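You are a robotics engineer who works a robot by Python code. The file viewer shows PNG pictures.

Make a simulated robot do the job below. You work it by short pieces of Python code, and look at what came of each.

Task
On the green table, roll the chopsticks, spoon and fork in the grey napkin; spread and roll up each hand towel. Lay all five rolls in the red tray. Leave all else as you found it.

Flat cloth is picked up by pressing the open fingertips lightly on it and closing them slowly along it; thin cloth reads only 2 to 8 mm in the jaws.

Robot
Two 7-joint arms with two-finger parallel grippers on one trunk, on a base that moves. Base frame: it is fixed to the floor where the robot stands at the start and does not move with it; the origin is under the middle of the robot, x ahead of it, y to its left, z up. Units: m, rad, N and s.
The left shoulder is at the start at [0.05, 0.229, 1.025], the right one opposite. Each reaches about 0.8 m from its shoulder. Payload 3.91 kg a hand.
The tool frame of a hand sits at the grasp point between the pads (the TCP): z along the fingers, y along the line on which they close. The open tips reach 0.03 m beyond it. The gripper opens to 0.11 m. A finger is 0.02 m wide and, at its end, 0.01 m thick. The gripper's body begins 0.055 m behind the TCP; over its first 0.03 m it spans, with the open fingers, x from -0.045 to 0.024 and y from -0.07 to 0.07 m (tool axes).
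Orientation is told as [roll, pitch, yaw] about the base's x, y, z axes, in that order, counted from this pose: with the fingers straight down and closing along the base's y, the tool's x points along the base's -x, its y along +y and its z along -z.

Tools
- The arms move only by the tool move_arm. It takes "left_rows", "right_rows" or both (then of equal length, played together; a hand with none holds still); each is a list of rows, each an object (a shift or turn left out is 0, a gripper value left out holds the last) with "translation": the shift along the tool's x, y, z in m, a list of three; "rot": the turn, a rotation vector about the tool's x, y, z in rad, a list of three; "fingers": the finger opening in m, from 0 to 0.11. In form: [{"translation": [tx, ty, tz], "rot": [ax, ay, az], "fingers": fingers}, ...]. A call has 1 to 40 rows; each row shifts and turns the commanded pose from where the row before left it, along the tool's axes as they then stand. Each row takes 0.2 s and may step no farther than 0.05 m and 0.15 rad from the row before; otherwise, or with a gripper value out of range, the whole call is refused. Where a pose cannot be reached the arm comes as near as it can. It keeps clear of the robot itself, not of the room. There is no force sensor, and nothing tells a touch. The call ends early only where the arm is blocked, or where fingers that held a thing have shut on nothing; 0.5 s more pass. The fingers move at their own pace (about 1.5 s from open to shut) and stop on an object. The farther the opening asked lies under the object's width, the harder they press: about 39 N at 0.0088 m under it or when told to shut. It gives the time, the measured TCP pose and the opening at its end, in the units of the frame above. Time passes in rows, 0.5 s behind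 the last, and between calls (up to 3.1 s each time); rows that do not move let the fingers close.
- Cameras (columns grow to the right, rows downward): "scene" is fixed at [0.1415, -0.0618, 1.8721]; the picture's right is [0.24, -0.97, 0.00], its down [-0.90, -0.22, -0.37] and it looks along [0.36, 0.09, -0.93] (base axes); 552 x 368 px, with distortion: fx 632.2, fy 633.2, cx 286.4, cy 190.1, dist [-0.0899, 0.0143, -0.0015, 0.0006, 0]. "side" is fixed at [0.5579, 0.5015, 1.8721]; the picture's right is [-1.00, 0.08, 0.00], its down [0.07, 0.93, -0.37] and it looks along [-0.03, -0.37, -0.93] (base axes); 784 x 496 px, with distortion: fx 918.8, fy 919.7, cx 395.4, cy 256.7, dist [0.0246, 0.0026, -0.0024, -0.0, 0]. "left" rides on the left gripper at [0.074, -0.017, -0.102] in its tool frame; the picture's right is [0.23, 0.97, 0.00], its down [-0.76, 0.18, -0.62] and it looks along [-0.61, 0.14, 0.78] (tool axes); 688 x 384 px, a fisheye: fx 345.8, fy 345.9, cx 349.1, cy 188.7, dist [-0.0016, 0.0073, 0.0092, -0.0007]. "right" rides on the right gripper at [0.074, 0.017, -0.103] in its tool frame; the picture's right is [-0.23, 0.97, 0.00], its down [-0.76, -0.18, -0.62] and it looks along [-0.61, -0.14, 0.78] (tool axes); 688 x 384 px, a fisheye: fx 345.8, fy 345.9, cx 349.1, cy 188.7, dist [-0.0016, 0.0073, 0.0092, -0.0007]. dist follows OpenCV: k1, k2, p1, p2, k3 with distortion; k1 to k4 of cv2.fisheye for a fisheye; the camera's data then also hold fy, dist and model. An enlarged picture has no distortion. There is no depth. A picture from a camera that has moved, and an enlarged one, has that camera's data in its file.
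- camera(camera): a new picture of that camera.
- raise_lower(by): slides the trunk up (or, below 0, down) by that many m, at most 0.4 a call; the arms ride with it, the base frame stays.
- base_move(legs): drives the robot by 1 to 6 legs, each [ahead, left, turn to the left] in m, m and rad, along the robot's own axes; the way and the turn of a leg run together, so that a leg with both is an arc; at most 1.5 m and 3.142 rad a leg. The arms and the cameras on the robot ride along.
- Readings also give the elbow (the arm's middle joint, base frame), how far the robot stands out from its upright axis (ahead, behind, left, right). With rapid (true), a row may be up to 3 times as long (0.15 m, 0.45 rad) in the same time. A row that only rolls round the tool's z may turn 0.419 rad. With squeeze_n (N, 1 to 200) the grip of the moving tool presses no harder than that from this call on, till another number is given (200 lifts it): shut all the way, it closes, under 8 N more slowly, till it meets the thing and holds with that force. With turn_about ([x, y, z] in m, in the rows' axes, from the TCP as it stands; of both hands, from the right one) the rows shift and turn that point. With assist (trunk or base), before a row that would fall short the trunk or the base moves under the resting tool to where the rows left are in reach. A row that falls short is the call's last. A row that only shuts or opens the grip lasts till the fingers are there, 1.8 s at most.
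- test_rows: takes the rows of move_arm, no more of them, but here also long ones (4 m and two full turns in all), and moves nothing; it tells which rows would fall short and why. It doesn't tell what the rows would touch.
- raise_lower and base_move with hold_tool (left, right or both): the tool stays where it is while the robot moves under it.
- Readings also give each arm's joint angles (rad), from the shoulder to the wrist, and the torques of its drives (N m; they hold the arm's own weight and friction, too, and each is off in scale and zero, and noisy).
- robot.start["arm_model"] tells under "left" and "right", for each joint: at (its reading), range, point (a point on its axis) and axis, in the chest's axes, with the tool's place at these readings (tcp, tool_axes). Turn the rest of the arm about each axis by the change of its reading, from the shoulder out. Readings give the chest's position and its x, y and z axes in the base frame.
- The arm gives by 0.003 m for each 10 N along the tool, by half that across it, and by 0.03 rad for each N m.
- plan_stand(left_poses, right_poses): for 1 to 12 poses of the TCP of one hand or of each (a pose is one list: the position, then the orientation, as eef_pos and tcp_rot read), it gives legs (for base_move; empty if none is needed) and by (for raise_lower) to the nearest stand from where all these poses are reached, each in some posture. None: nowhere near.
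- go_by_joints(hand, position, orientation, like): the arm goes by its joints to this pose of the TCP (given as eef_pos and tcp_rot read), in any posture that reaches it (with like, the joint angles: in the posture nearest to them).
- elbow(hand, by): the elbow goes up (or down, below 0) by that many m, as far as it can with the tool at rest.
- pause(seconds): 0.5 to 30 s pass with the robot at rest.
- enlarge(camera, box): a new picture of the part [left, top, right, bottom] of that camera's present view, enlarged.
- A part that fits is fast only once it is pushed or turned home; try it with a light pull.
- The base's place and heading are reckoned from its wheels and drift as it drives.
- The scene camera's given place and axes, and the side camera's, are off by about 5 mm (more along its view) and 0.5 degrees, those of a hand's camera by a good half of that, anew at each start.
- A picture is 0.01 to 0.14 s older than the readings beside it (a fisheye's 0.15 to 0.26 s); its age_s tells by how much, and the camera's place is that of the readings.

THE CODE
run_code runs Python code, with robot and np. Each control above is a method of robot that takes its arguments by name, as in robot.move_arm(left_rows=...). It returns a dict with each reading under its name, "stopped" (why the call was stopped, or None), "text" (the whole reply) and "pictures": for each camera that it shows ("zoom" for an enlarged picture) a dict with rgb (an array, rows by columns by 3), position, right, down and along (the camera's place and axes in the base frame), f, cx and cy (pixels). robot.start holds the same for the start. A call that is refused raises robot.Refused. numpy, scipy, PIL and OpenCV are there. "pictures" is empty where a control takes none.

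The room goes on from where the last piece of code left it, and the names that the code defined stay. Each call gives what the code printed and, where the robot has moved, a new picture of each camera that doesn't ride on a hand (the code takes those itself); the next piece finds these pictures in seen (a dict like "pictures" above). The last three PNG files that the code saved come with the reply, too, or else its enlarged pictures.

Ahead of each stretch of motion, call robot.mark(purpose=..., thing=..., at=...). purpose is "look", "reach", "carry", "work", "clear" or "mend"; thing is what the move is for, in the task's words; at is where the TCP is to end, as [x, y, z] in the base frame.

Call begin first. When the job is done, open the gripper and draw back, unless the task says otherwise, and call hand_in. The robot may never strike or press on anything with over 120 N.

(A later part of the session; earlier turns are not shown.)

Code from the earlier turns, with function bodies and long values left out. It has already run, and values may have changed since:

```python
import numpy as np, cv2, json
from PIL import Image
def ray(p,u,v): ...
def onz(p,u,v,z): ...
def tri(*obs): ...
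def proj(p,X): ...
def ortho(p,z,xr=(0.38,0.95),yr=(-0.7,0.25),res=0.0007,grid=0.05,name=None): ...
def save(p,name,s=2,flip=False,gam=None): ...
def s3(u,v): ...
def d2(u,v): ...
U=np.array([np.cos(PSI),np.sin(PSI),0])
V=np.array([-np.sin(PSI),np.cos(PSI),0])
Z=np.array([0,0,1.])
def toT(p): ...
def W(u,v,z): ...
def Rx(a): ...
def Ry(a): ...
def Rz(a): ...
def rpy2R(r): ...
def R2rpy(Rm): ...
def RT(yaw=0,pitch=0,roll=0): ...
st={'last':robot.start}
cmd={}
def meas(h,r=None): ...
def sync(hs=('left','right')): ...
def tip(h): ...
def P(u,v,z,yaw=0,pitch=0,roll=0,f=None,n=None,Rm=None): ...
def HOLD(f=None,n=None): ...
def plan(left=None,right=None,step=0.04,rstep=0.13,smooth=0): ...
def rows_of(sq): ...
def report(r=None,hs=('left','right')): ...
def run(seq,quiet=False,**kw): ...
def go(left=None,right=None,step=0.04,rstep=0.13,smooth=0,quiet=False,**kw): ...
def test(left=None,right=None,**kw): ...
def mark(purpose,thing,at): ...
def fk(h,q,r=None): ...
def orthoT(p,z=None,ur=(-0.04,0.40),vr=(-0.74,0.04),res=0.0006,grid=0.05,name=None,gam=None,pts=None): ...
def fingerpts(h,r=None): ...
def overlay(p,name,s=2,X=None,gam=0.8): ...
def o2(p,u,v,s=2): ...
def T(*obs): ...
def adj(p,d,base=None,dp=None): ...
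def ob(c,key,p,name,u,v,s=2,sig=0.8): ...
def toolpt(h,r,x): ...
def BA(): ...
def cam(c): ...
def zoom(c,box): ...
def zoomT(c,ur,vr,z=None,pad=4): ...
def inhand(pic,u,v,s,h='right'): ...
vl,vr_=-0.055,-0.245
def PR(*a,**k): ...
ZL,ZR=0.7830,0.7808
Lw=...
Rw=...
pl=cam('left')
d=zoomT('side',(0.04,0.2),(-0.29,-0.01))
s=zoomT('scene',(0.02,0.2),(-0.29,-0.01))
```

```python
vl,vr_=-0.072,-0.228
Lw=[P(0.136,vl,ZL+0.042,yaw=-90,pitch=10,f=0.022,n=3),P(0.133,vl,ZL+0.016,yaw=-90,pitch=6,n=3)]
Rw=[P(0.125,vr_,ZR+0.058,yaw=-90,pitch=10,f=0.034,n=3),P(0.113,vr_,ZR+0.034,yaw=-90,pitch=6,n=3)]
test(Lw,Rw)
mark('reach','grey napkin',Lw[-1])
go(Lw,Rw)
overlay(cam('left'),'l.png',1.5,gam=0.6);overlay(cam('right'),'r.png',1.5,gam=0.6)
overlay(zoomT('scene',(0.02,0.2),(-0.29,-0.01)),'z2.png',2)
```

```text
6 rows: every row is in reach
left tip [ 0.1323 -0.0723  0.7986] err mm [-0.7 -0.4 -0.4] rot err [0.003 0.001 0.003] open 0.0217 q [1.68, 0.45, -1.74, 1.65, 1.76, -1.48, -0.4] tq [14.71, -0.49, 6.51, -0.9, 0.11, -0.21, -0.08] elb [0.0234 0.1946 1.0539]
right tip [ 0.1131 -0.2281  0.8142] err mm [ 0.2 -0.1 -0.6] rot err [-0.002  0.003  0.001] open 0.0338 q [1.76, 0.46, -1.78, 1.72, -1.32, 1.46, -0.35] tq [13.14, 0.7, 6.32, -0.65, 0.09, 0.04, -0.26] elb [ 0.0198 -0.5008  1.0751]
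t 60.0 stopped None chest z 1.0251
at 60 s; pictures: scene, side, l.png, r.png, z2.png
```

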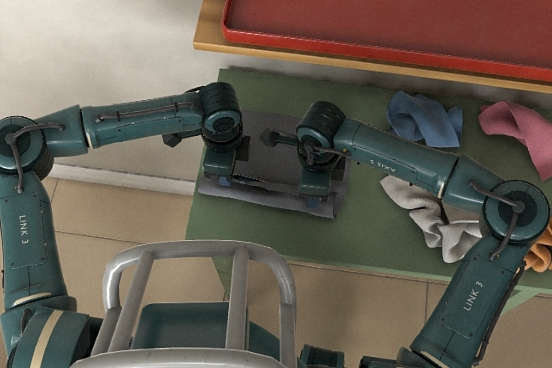

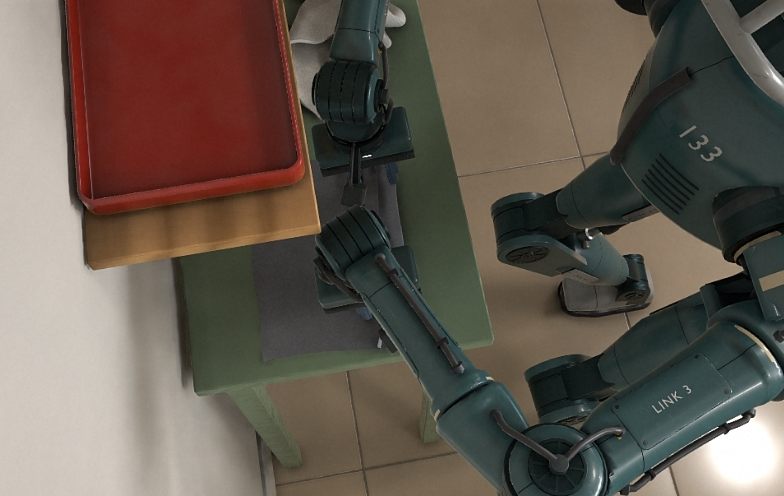

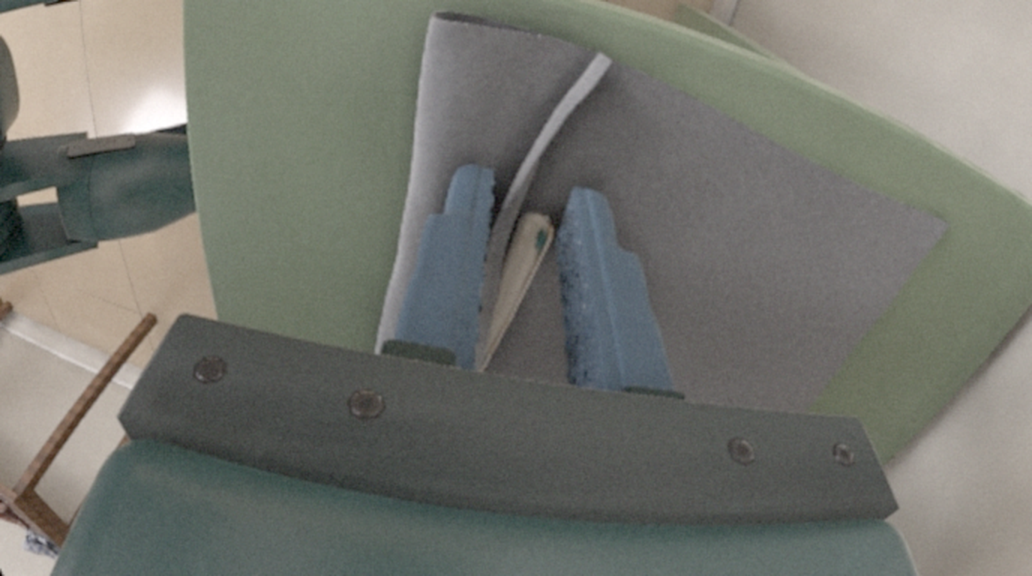

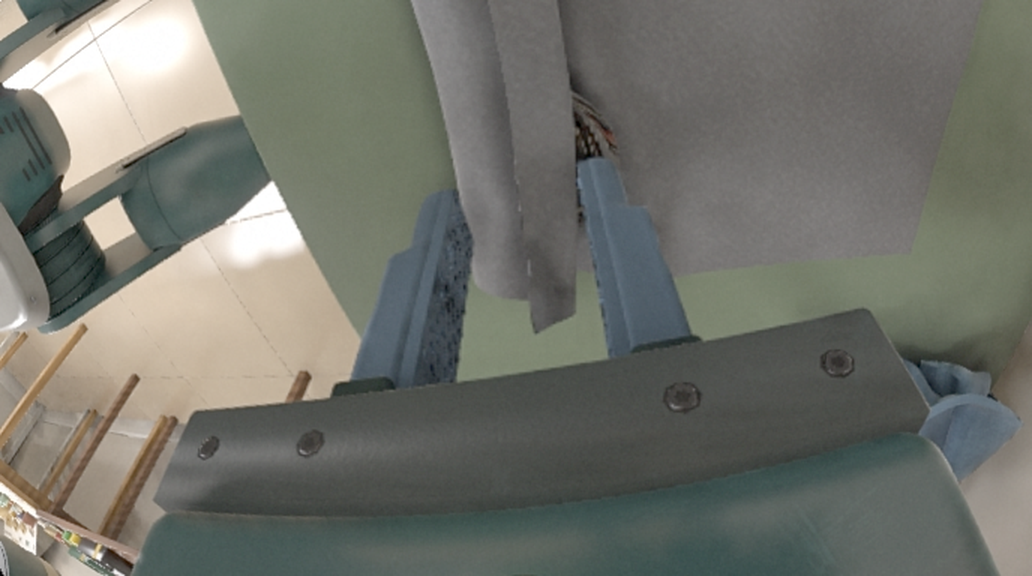

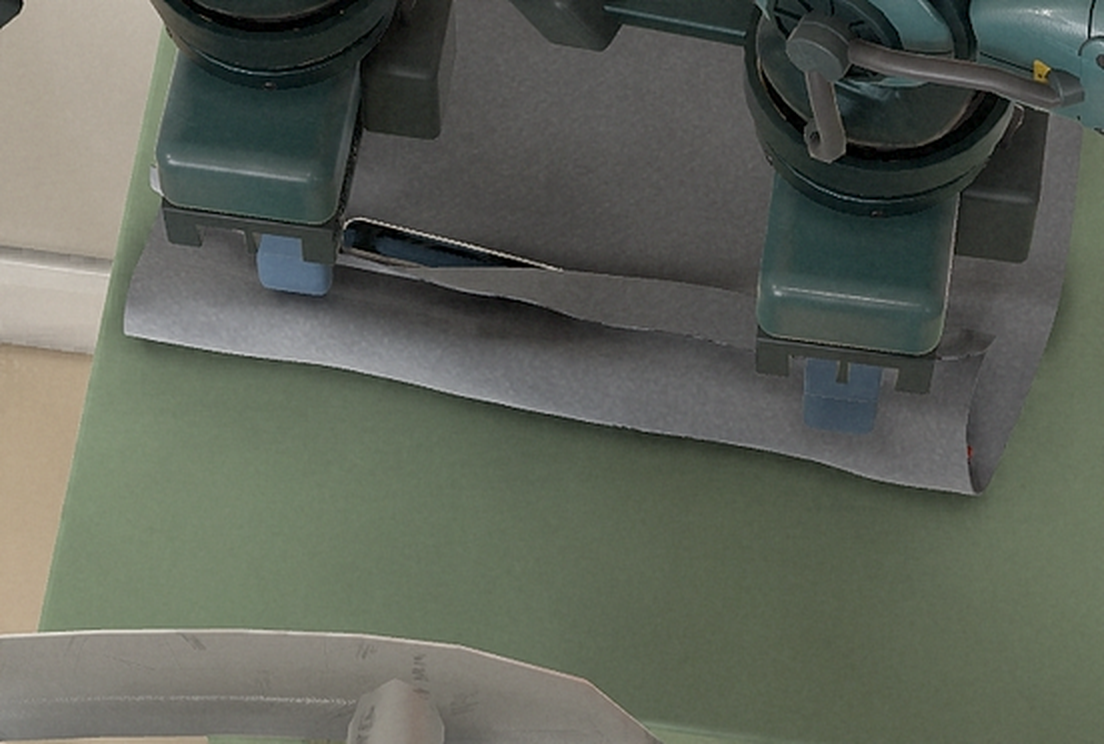

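```python
mark('work','grey napkin',P(0.141,vl,ZL+0.014,yaw=-90,pitch=35))
go([P(0.132,vl,ZL+0.015,yaw=-90,pitch=6,f=0,n=1),HOLD(n=2),P(0.141,vl,ZL+0.014,yaw=-90,pitch=35)],squeeze_n=15)
pr=cam('right');overlay(cam('left'),'l.png',1.5,gam=0.6);overlay(pr,'r.png',2,gam=0.6)
s=zoomT('scene',(0.02,0.2),(-0.29,-0.01));overlay(s,'z2.png',2)
```

```text
left tip [ 0.1409 -0.0722  0.7969] err mm [-0.  -0.  -0.2] rot err [-0.005  0.002  0.001] open 0.0017 q [1.54, 0.23, -1.7, 1.02, 2.06, -1.87, -0.74] tq [17.51, 0.47, 5.09, -0.23, 0.23, -0.36, 0.02] elb [0.044  0.1263 1.0141]
t 62.1 stopped None chest z 1.0251
at 62 s; pictures: scene, side, l.png, r.png, z2.png
```

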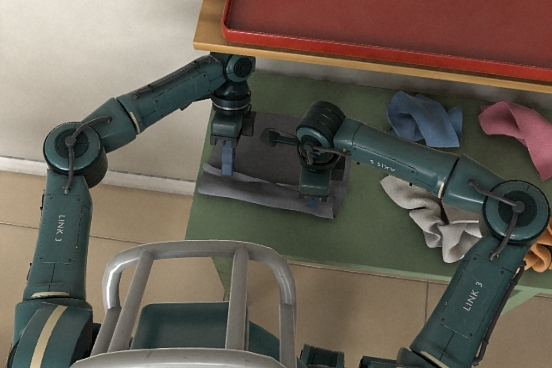

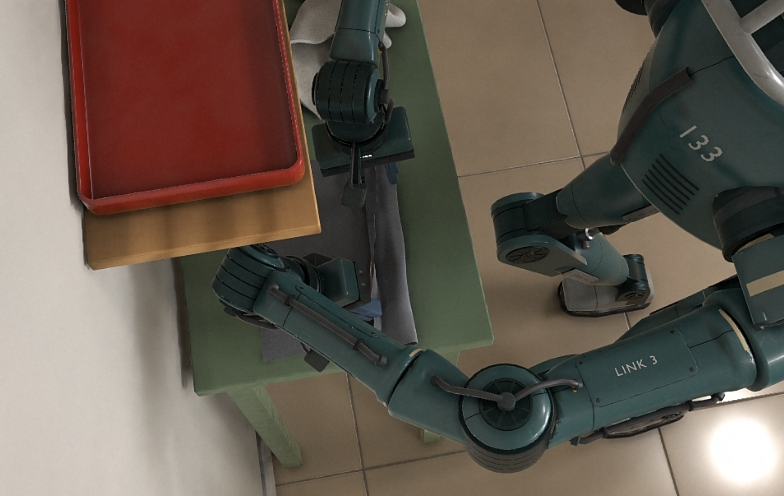

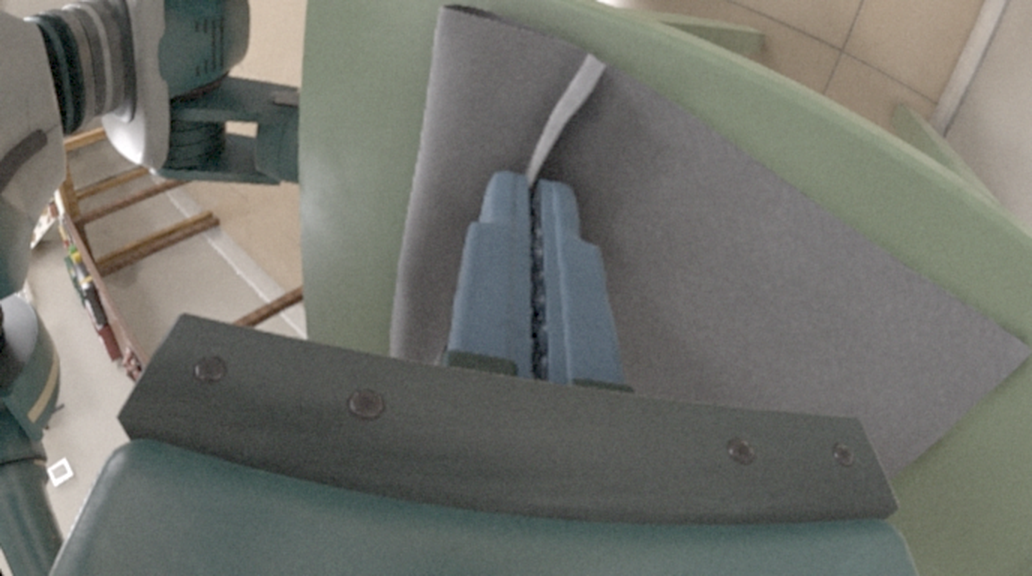

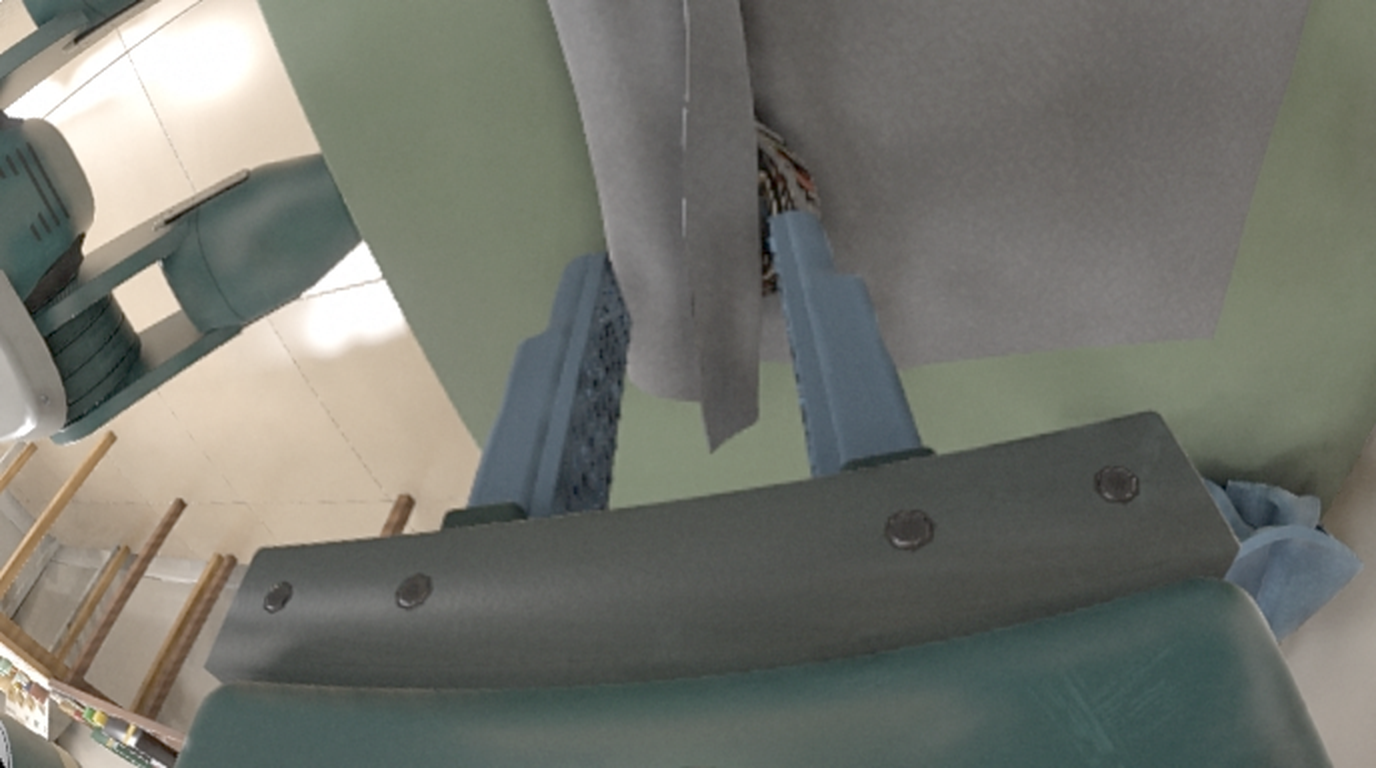

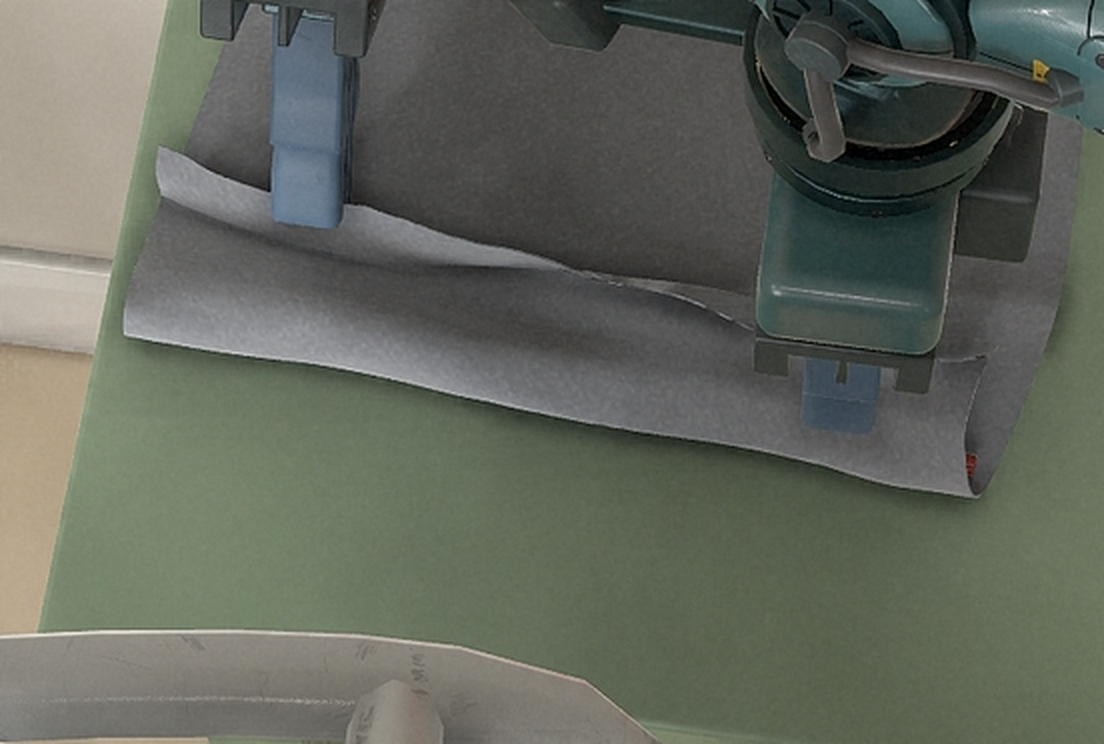

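```python
print('corner',T(o2(pr,711,452),o2(s,986,354)))
print('flap end',T(o2(pr,700,402),o2(s,965,420)))
for nm,(u,v) in dict(edge=(688,240),crease=(757,240),back=(612,250),corner=(711,452),creaseend=(758,418)).items():
    print(nm,[toT(onz(*o2(pr,u,v),ZR+h)).tolist() for h in (0.015,0.025,0.035)])
d=zoomT('side',(0.06,0.17),(-0.29,-0.15));overlay(d,'z1.png',1.5,fingerpts('right'),gam=0.6)
```

```text
corner (array([ 0.1098, -0.2683,  0.832 ]), [0.0008, 0.0008])
flap end (array([ 0.1015, -0.2678,  0.8101]), [0.0033, 0.0033])
edge [[0.1085, -0.2305, 0.7958], [0.1109, -0.2254, 0.8058], [0.1134, -0.2203, 0.8158]]
crease [[0.1252, -0.2334, 0.7958], [0.1265, -0.2281, 0.8058], [0.1278, -0.2228, 0.8158]]
back [[0.0888, -0.2298, 0.7958], [0.0926, -0.2247, 0.8058], [0.0964, -0.2197, 0.8158]]
corner [[0.0979, -0.3039, 0.7958], [0.101, -0.2939, 0.8058], [0.1042, -0.2839, 0.8158]]
creaseend [[0.1149, -0.2916, 0.7958], [0.1169, -0.2824, 0.8058], [0.1189, -0.2732, 0.8158]]
at 62 s; pictures: z1.png
```

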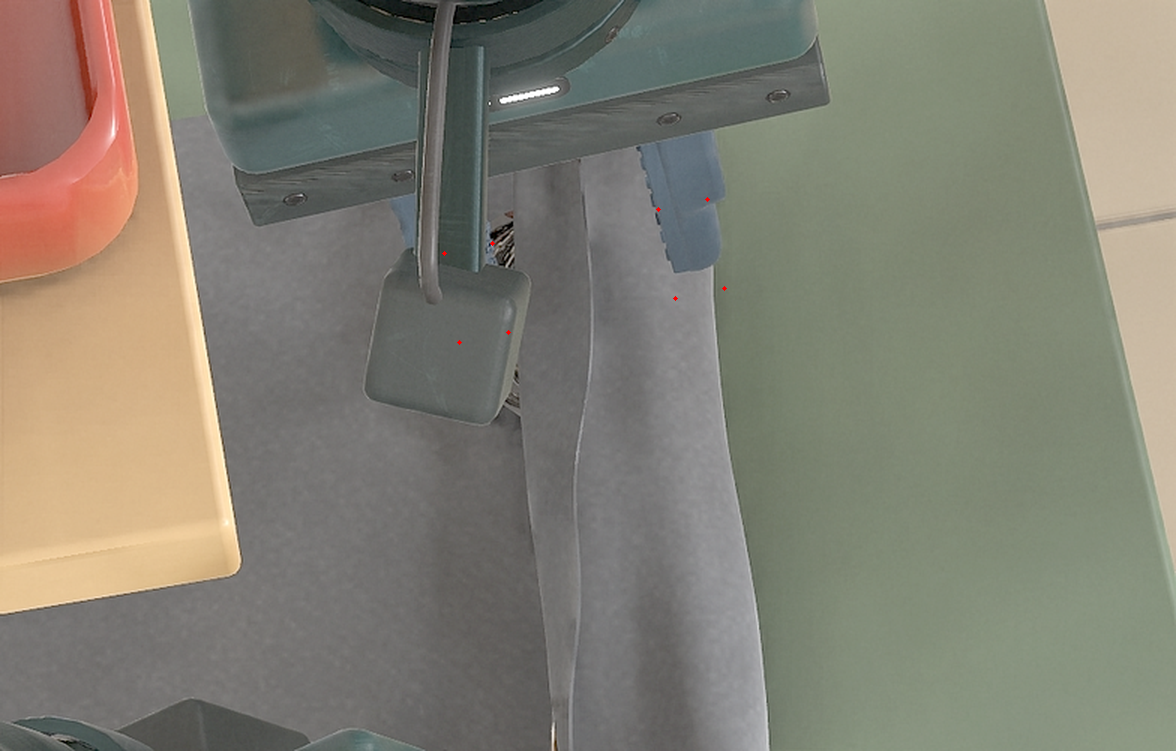

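```python
go(None,[P(0.116,vr_,ZR+0.0265,yaw=-90,pitch=6,n=2),P(0.129,vr_,ZR+0.026,yaw=-90,pitch=6,n=2),P(0.141,vr_,ZR+0.029,yaw=-90,pitch=8,n=2)])
pr=cam('right');overlay(pr,'r.png',2,gam=0.6)
s=zoomT('scene',(0.02,0.2),(-0.29,-0.01));overlay(s,'z2.png',2)
```

```text
right tip [ 0.1406 -0.2278  0.8096] err mm [-0.3  0.2 -0.2] rot err [-0.     0.003 -0.   ] open 0.0338 q [1.75, 0.41, -1.8, 1.56, -1.28, 1.48, -0.46] tq [14.09, 0.12, 5.82, -0.7, -0.03, -0.02, -0.33] elb [ 0.0259 -0.4866  1.071 ]
t 63.7 stopped None chest z 1.0245
at 64 s; pictures: scene, side, r.png, z2.png
```

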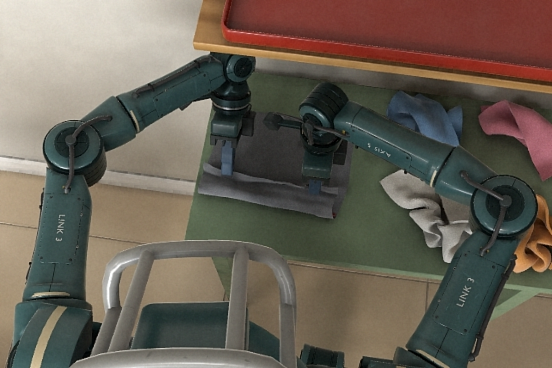

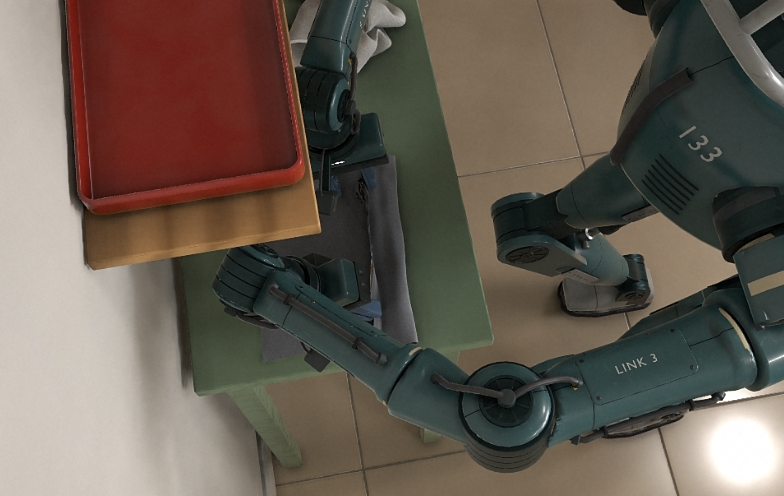

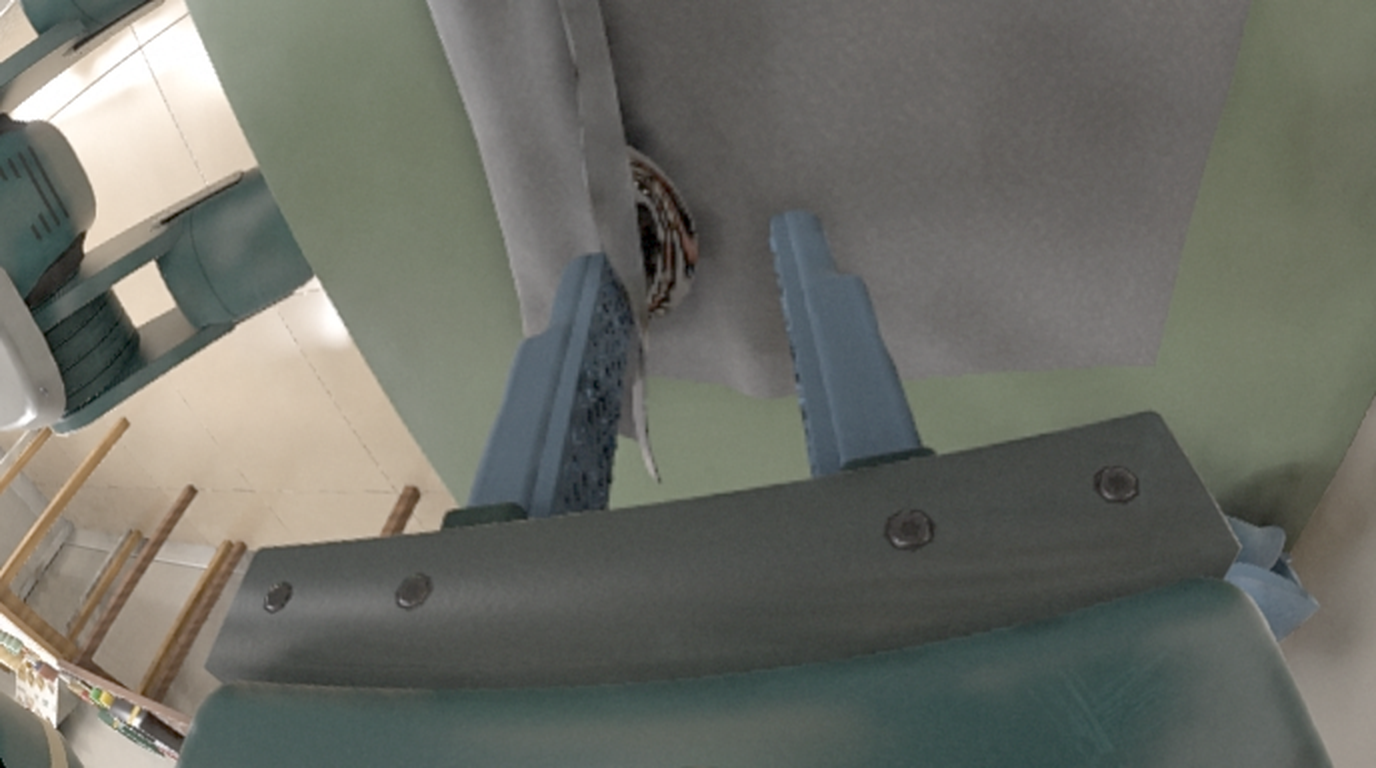

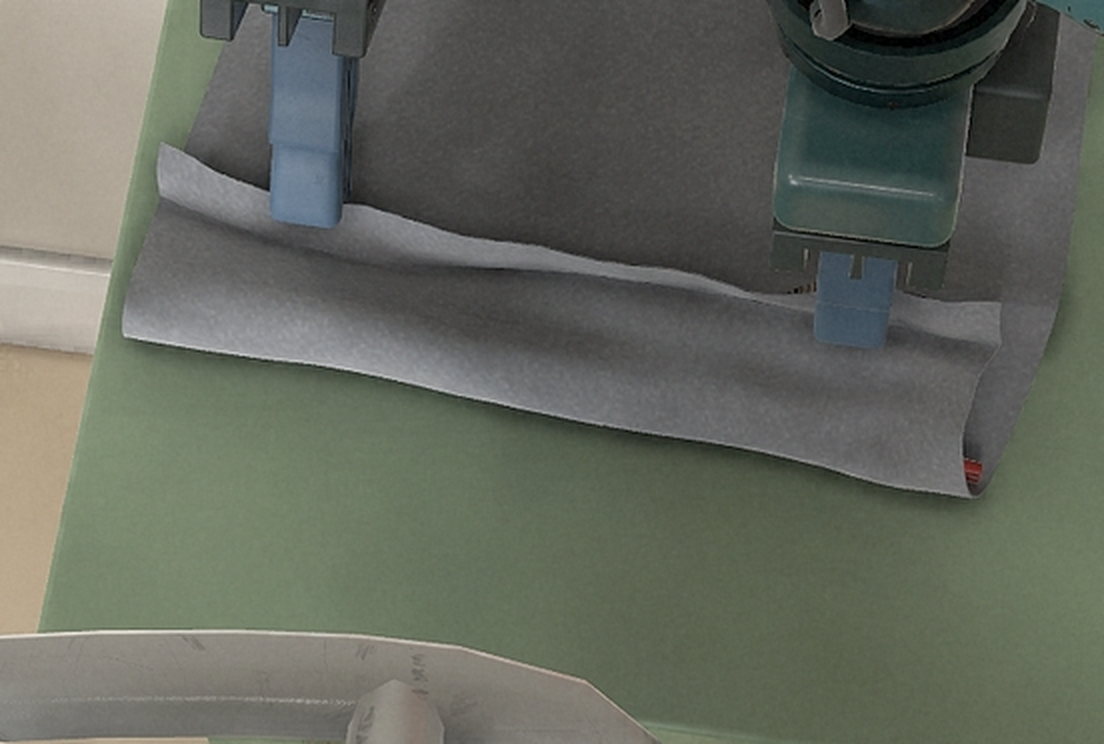

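```python
go(None,[PR(0.131,vr_,ZR+0.027,yaw=-90,pitch=8,f=0.013,n=3),P(0.128,vr_,ZR+0.027,yaw=-90,pitch=8,f=0,n=1),HOLD(n=2)],squeeze_n=15)
Lw=[P(0.138,vl-0.001,ZL+0.034,yaw=-90,pitch=38,n=4),P(0.152,vl-0.001,ZL+0.024,yaw=-90,pitch=39,n=2),P(0.158,vl-0.001,ZL+0.012,yaw=-90,pitch=39,n=2)]
Rw=[P(0.130,vr_+0.001,ZR+0.042,yaw=-90,pitch=38,n=4),P(0.144,vr_+0.001,ZR+0.034,yaw=-90,pitch=39,n=2),P(0.151,vr_+0.001,ZR+0.021,yaw=-90,pitch=39,n=2)]
test(Lw,Rw)
if st['last']['right_opening']>0.0008:
    go(Lw,Rw)
pr=cam('right');overlay(pr,'r.png',1.5,gam=0.6);overlay(cam('left'),'l.png',1.5,gam=0.6)
s=zoomT('scene',(0.02,0.2),(-0.29,-0.01));overlay(s,'z2.png',2)
```

```text
right tip [ 0.1282 -0.2281  0.8077] err mm [ 0.2 -0.1 -0.1] rot err [-0.002 -0.001 -0.003] open 0.0104 q [1.75, 0.43, -1.8, 1.63, -1.29, 1.46, -0.42] tq [14.04, 0.47, 5.96, -0.87, 0.06, 0.05, -0.21] elb [ 0.0234 -0.4925  1.0719]
t 65.4 stopped None chest z 1.0245
8 rows: every row is in reach
left tip [ 0.1575 -0.0727  0.7941] err mm [-0.5  0.2 -0.9] rot err [0.002 0.001 0.001] open 0.0017 q [1.52, 0.11, -1.72, 0.76, 2.08, -1.96, -0.86] tq [17.35, -0.69, 4.18, -0.71, 0.22, -0.45, -0.04] elb [0.0468 0.0911 1.0071]
right tip [ 0.1511 -0.2271  0.8021] err mm [ 0.1 -0.2  0.3] rot err [-0.     0.    -0.002] open 0.0017 q [1.56, 0.12, -1.78, 0.82, -0.99, 1.94, -0.83] tq [16.68, 0.64, 3.92, -0.18, 0.26, 0.4, -0.27] elb [ 0.0472 -0.4004  1.0178]
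t 67.5 stopped None chest z 1.0245
at 67 s; pictures: scene, side, r.png, l.png, z2.png
```

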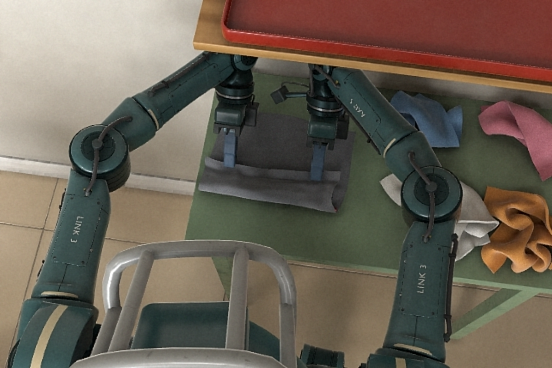

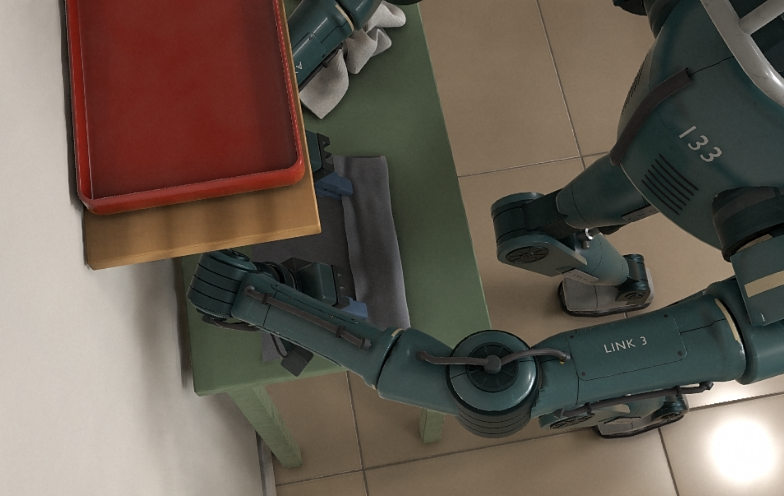

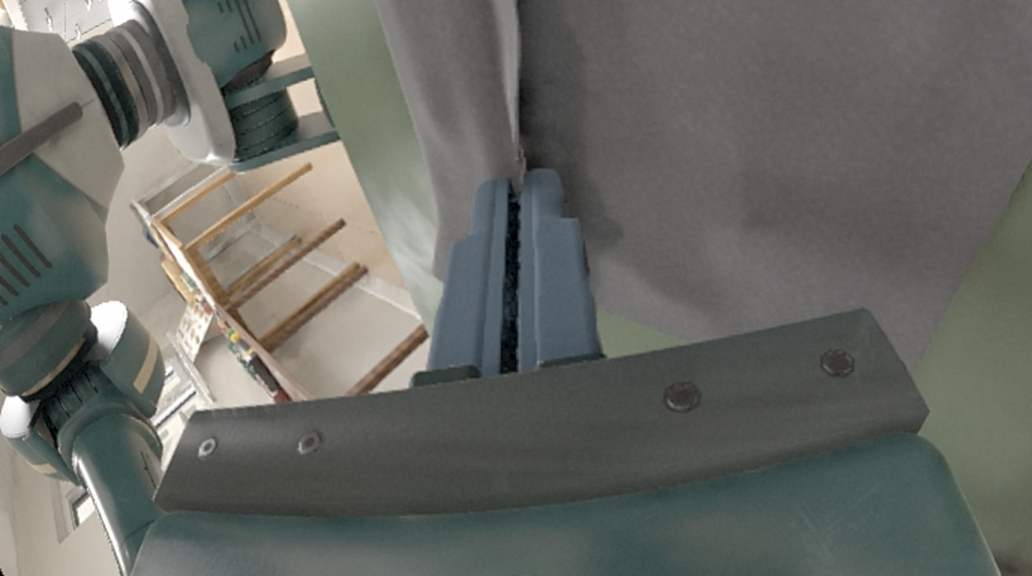

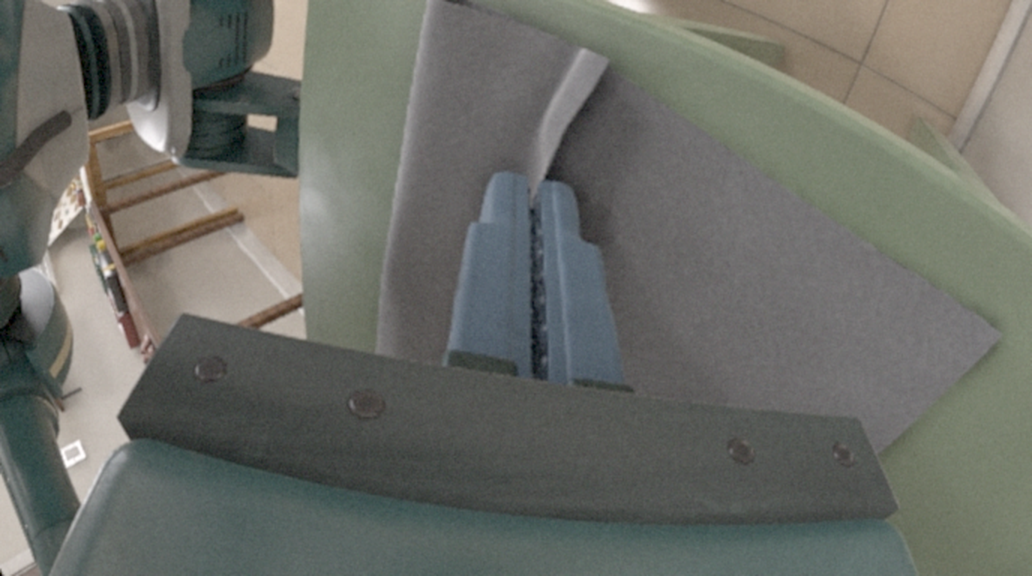

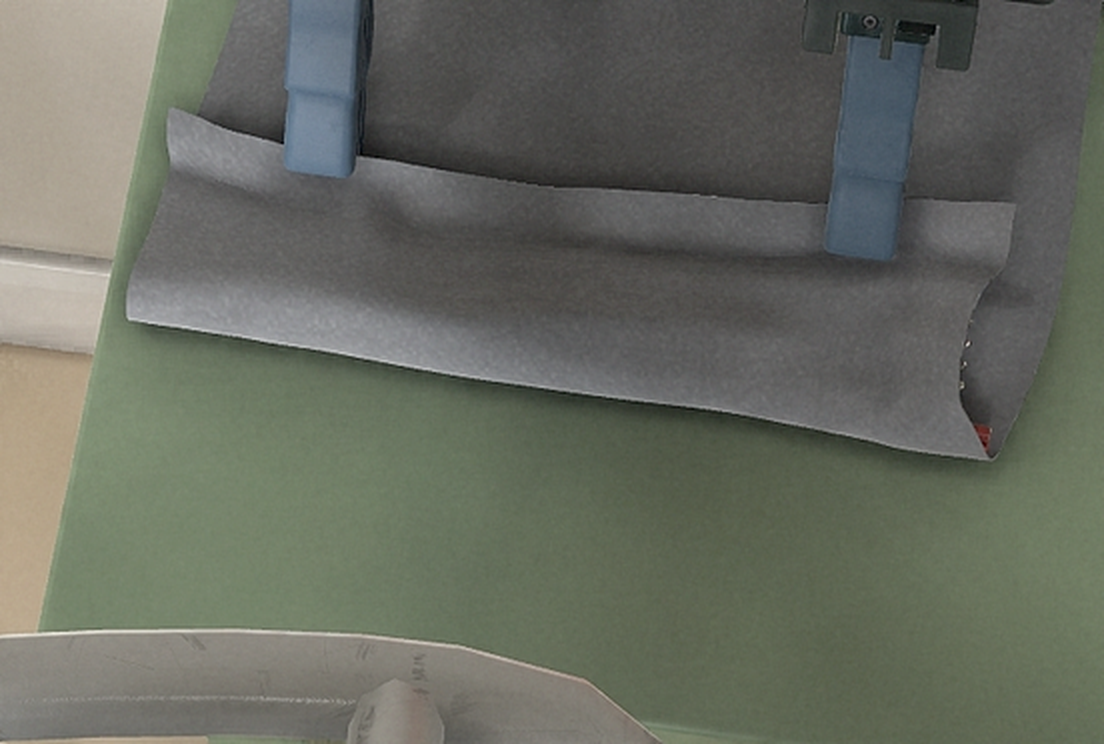

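```python
mark('clear','grey napkin',P(0.19,vl,ZL+0.035,yaw=-90,pitch=20))
go([P(0.159,vl-0.001,ZL+0.0135,yaw=-90,pitch=37,f=0.016,n=2),P(0.174,vl-0.001,ZL+0.016,yaw=-90,pitch=32,n=2),P(0.20,vl+0.003,ZL+0.03,yaw=-90,pitch=20,f=0.028,n=2)],
   [P(0.152,vr_+0.001,ZR+0.019,yaw=-90,pitch=37,f=0.016,n=2),P(0.169,vr_,ZR+0.017,yaw=-90,pitch=32,n=2),P(0.195,vr_-0.008,ZR+0.03,yaw=-90,pitch=20,f=0.028,n=2)],quiet=True)
mark('reach','grey napkin',P(0.265,-0.068,ZL,yaw=-90))
go([P(0.262,-0.068,ZL+0.02,yaw=-90,pitch=0,n=3)],[P(0.248,-0.258,ZR+0.02,yaw=-90,pitch=0.6,n=3)])
pr=cam('right');pl=cam('left')
s=zoomT('scene',(0.05,0.3),(-0.3,-0.01));overlay(s,'z2.png',2)
Image.fromarray(np.hstack([orthoT(pl,ZL,ur=(0.08,0.32),vr=(-0.2,0),res=0.0004,grid=0.02,gam=0.7),orthoT(pr,ZR,ur=(0.08,0.32),vr=(-0.36,-0.16),res=0.0004,grid=0.02,gam=0.7)])).save('o1.png')
overlay(pl,'l.png',1.5,gam=0.6)
```

```text
left tip [ 0.2621 -0.0687  0.8026] err mm [-0.  -0.7 -0.4] rot err [-0.002 -0.005  0.003] open 0.0277 q [1.67, 0.25, -1.77, 1.09, 1.74, -1.46, -0.75] tq [16.98, 0.06, 5.82, -1.0, -0.13, 0.02, 0.02] elb [0.0411 0.1359 1.0508]
right tip [ 0.2482 -0.2574  0.8013] err mm [0.2 0.5 0.5] rot err [ 0.004 -0.    -0.001] open 0.0277 q [1.72, 0.33, -1.85, 1.19, -1.34, 1.42, -0.75] tq [16.3, 0.85, 5.84, -0.44, -0.04, -0.04, -0.19] elb [ 0.0341 -0.4631  1.0638]
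t 70.3 stopped None chest z 1.0245
at 70 s; pictures: scene, side, z2.png, o1.png, l.png
```

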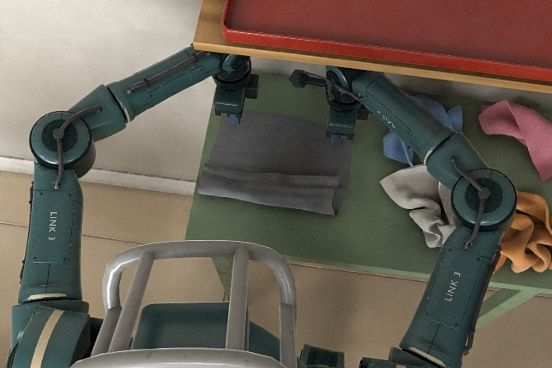

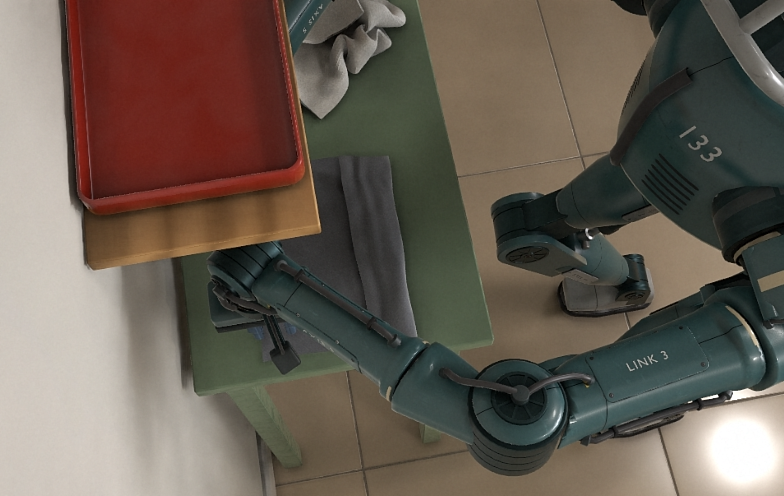

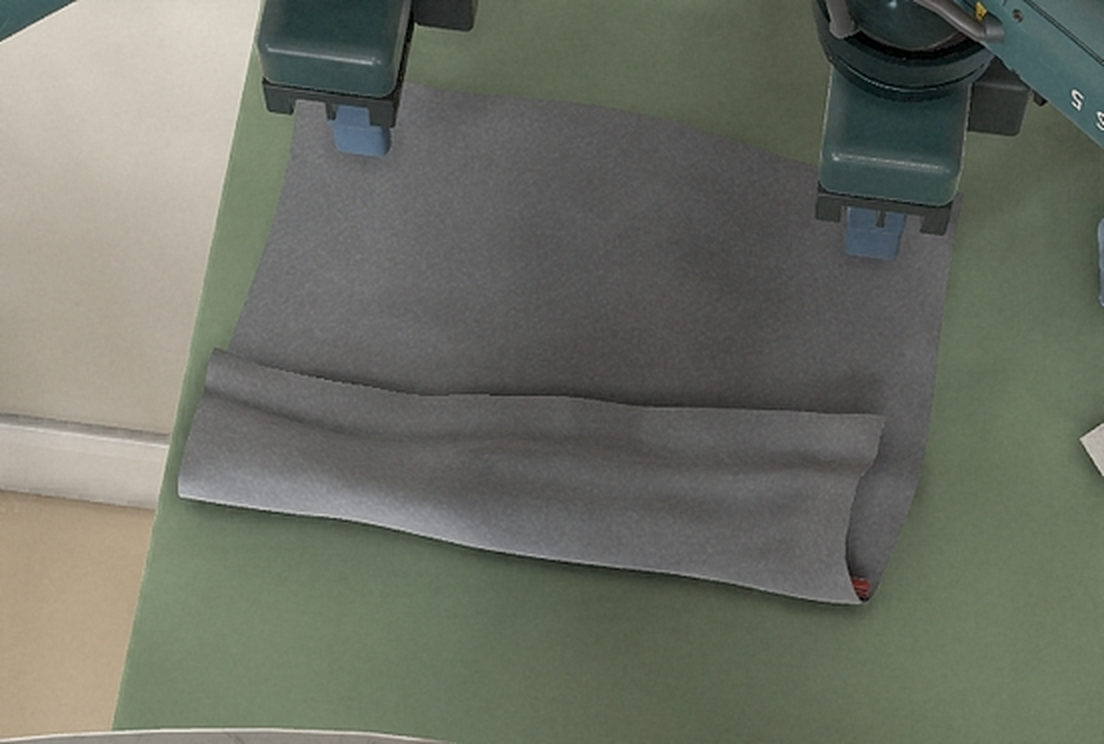

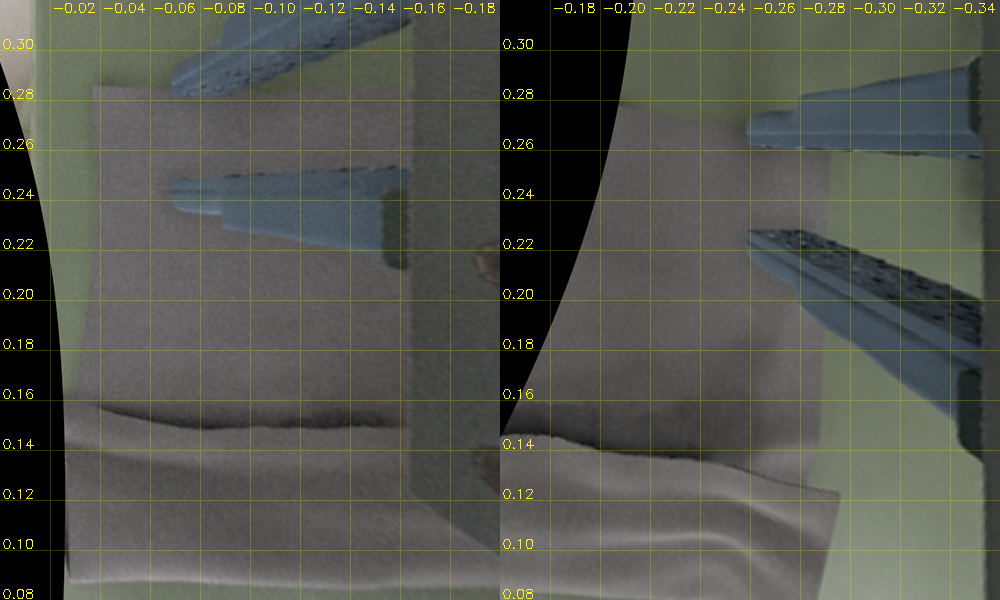

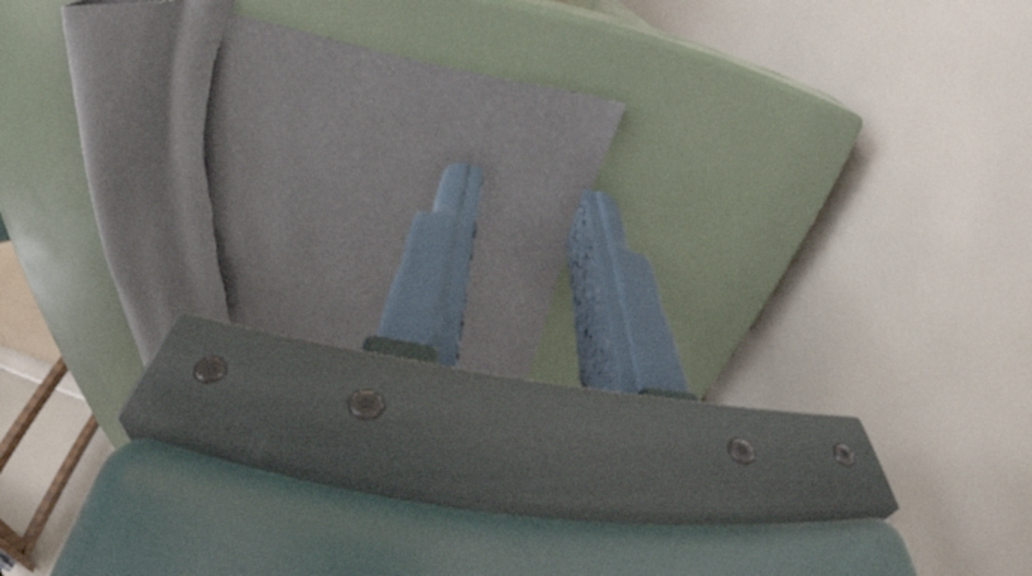

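```python
def errz(h): return (meas(h)[0]-cmd[h][0])[2]
def shift(h,du=0,dv=0,dz=0,f=None,n=1,ramp=False):
    return dict(p=cmd[h][0]+du*U+dv*V+dz*Z,R=cmd[h][1],f=f,n=n,ramp=ramp)
def press(hs,target=0.0022,tries=3):
    for i in range(tries):
        d={h:target-errz(h) for h in hs}
        d={h:x for h,x in d.items() if abs(x)>0.0007}
        if not d: break
        go(**{h:[shift(h,dz=-x*1.25)] for h,x in d.items()},quiet=True)
    report(hs=hs)
vl,vr_=-0.068,-0.258
go([P(0.2685,vl,ZL+0.003,yaw=-90,pitch=0.1,n=2),P(0.2685,vl,ZL-0.0025,yaw=-90,pitch=0.1,n=1)],[P(0.2545,vr_,ZR+0.003,yaw=-90,pitch=0.3,n=2),P(0.2545,vr_,ZR-0.0025,yaw=-90,pitch=0.3,n=1)])
press(['left','right'])
mark('work','grey napkin',cmd['left'][0])
go([shift('left',du=-0.003,f=0.013,n=4,ramp=True),shift('left',du=-0.004,f=0),HOLD(n=3)],[shift('right',du=-0.003,f=0.013,n=4,ramp=True),shift('right',du=-0.004,f=0),HOLD(n=3)],squeeze_n=15)
overlay(cam('left'),'l.png',1.5,gam=0.6);overlay(cam('right'),'r.png',1.5,gam=0.6)
overlay(zoomT('scene',(0.05,0.3),(-0.3,-0.01)),'z2.png',2)
```

```text
left tip [ 0.268  -0.0692  0.7837] err mm [-0.7 -1.   3.2] rot err [-0.004 -0.007  0.003] open 0.0277 q [1.63, 0.23, -1.77, 1.03, 1.72, -1.44, -0.78] tq [13.28, -0.3, 3.65, -0.96, -0.05, -0.14, -0.09] elb [0.0436 0.1295 1.039 ]
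right tip [ 0.2545 -0.2576  0.7808] err mm [-0.2  0.5  2.5] rot err [-0.001 -0.007 -0.001] open 0.0277 q [1.68, 0.31, -1.87, 1.16, -1.36, 1.38, -0.76] tq [14.23, 0.63, 4.09, -0.54, 0.0, -0.11, -0.25] elb [ 0.0377 -0.4577  1.053 ]
t 71.2 stopped None chest z 1.025
left tip [ 0.2679 -0.0692  0.7837] err mm [-0.8 -1.   1.9] rot err [-0.005 -0.005  0.003] open 0.0276 q [1.63, 0.23, -1.77, 1.03, 1.72, -1.44, -0.78] tq [14.73, 0.46, 4.08, -0.44, -0.06, -0.32, 0.0] elb [0.0436 0.1295 1.039 ]
right tip [ 0.2546 -0.2576  0.7808] err mm [-0.1  0.5  2.5] rot err [-0.001 -0.007 -0.001] open 0.0277 q [1.69, 0.31, -1.87, 1.16, -1.36, 1.38, -0.76] tq [13.67, 0.38, 3.9, -0.33, -0.05, -0.15, -0.21] elb [ 0.0377 -0.4577  1.053 ]
t 71.5 stopped None chest z 1.0247
left tip [ 0.2641 -0.0693  0.7838] err mm [-0.5 -1.3  2. ] rot err [-0.002 -0.004  0.001] open 0.0021 q [1.63, 0.24, -1.77, 1.06, 1.71, -1.44, -0.77] tq [14.15, 0.26, 4.1, -1.21, -0.17, -0.36, -0.07] elb [0.0428 0.1313 1.0388]
right tip [ 0.2512 -0.2568  0.7809] err mm [0.6 1.1 2.6] rot err [ 0.002 -0.003  0.005] open 0.0021 q [1.69, 0.32, -1.86, 1.18, -1.36, 1.38, -0.75] tq [13.52, 0.95, 3.71, -0.21, -0.21, 0.1, -0.22] elb [ 0.0365 -0.4595  1.054 ]
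t 84.1 stopped None chest z 1.0247
at 84 s; pictures: scene, side, l.png, r.png, z2.png
```

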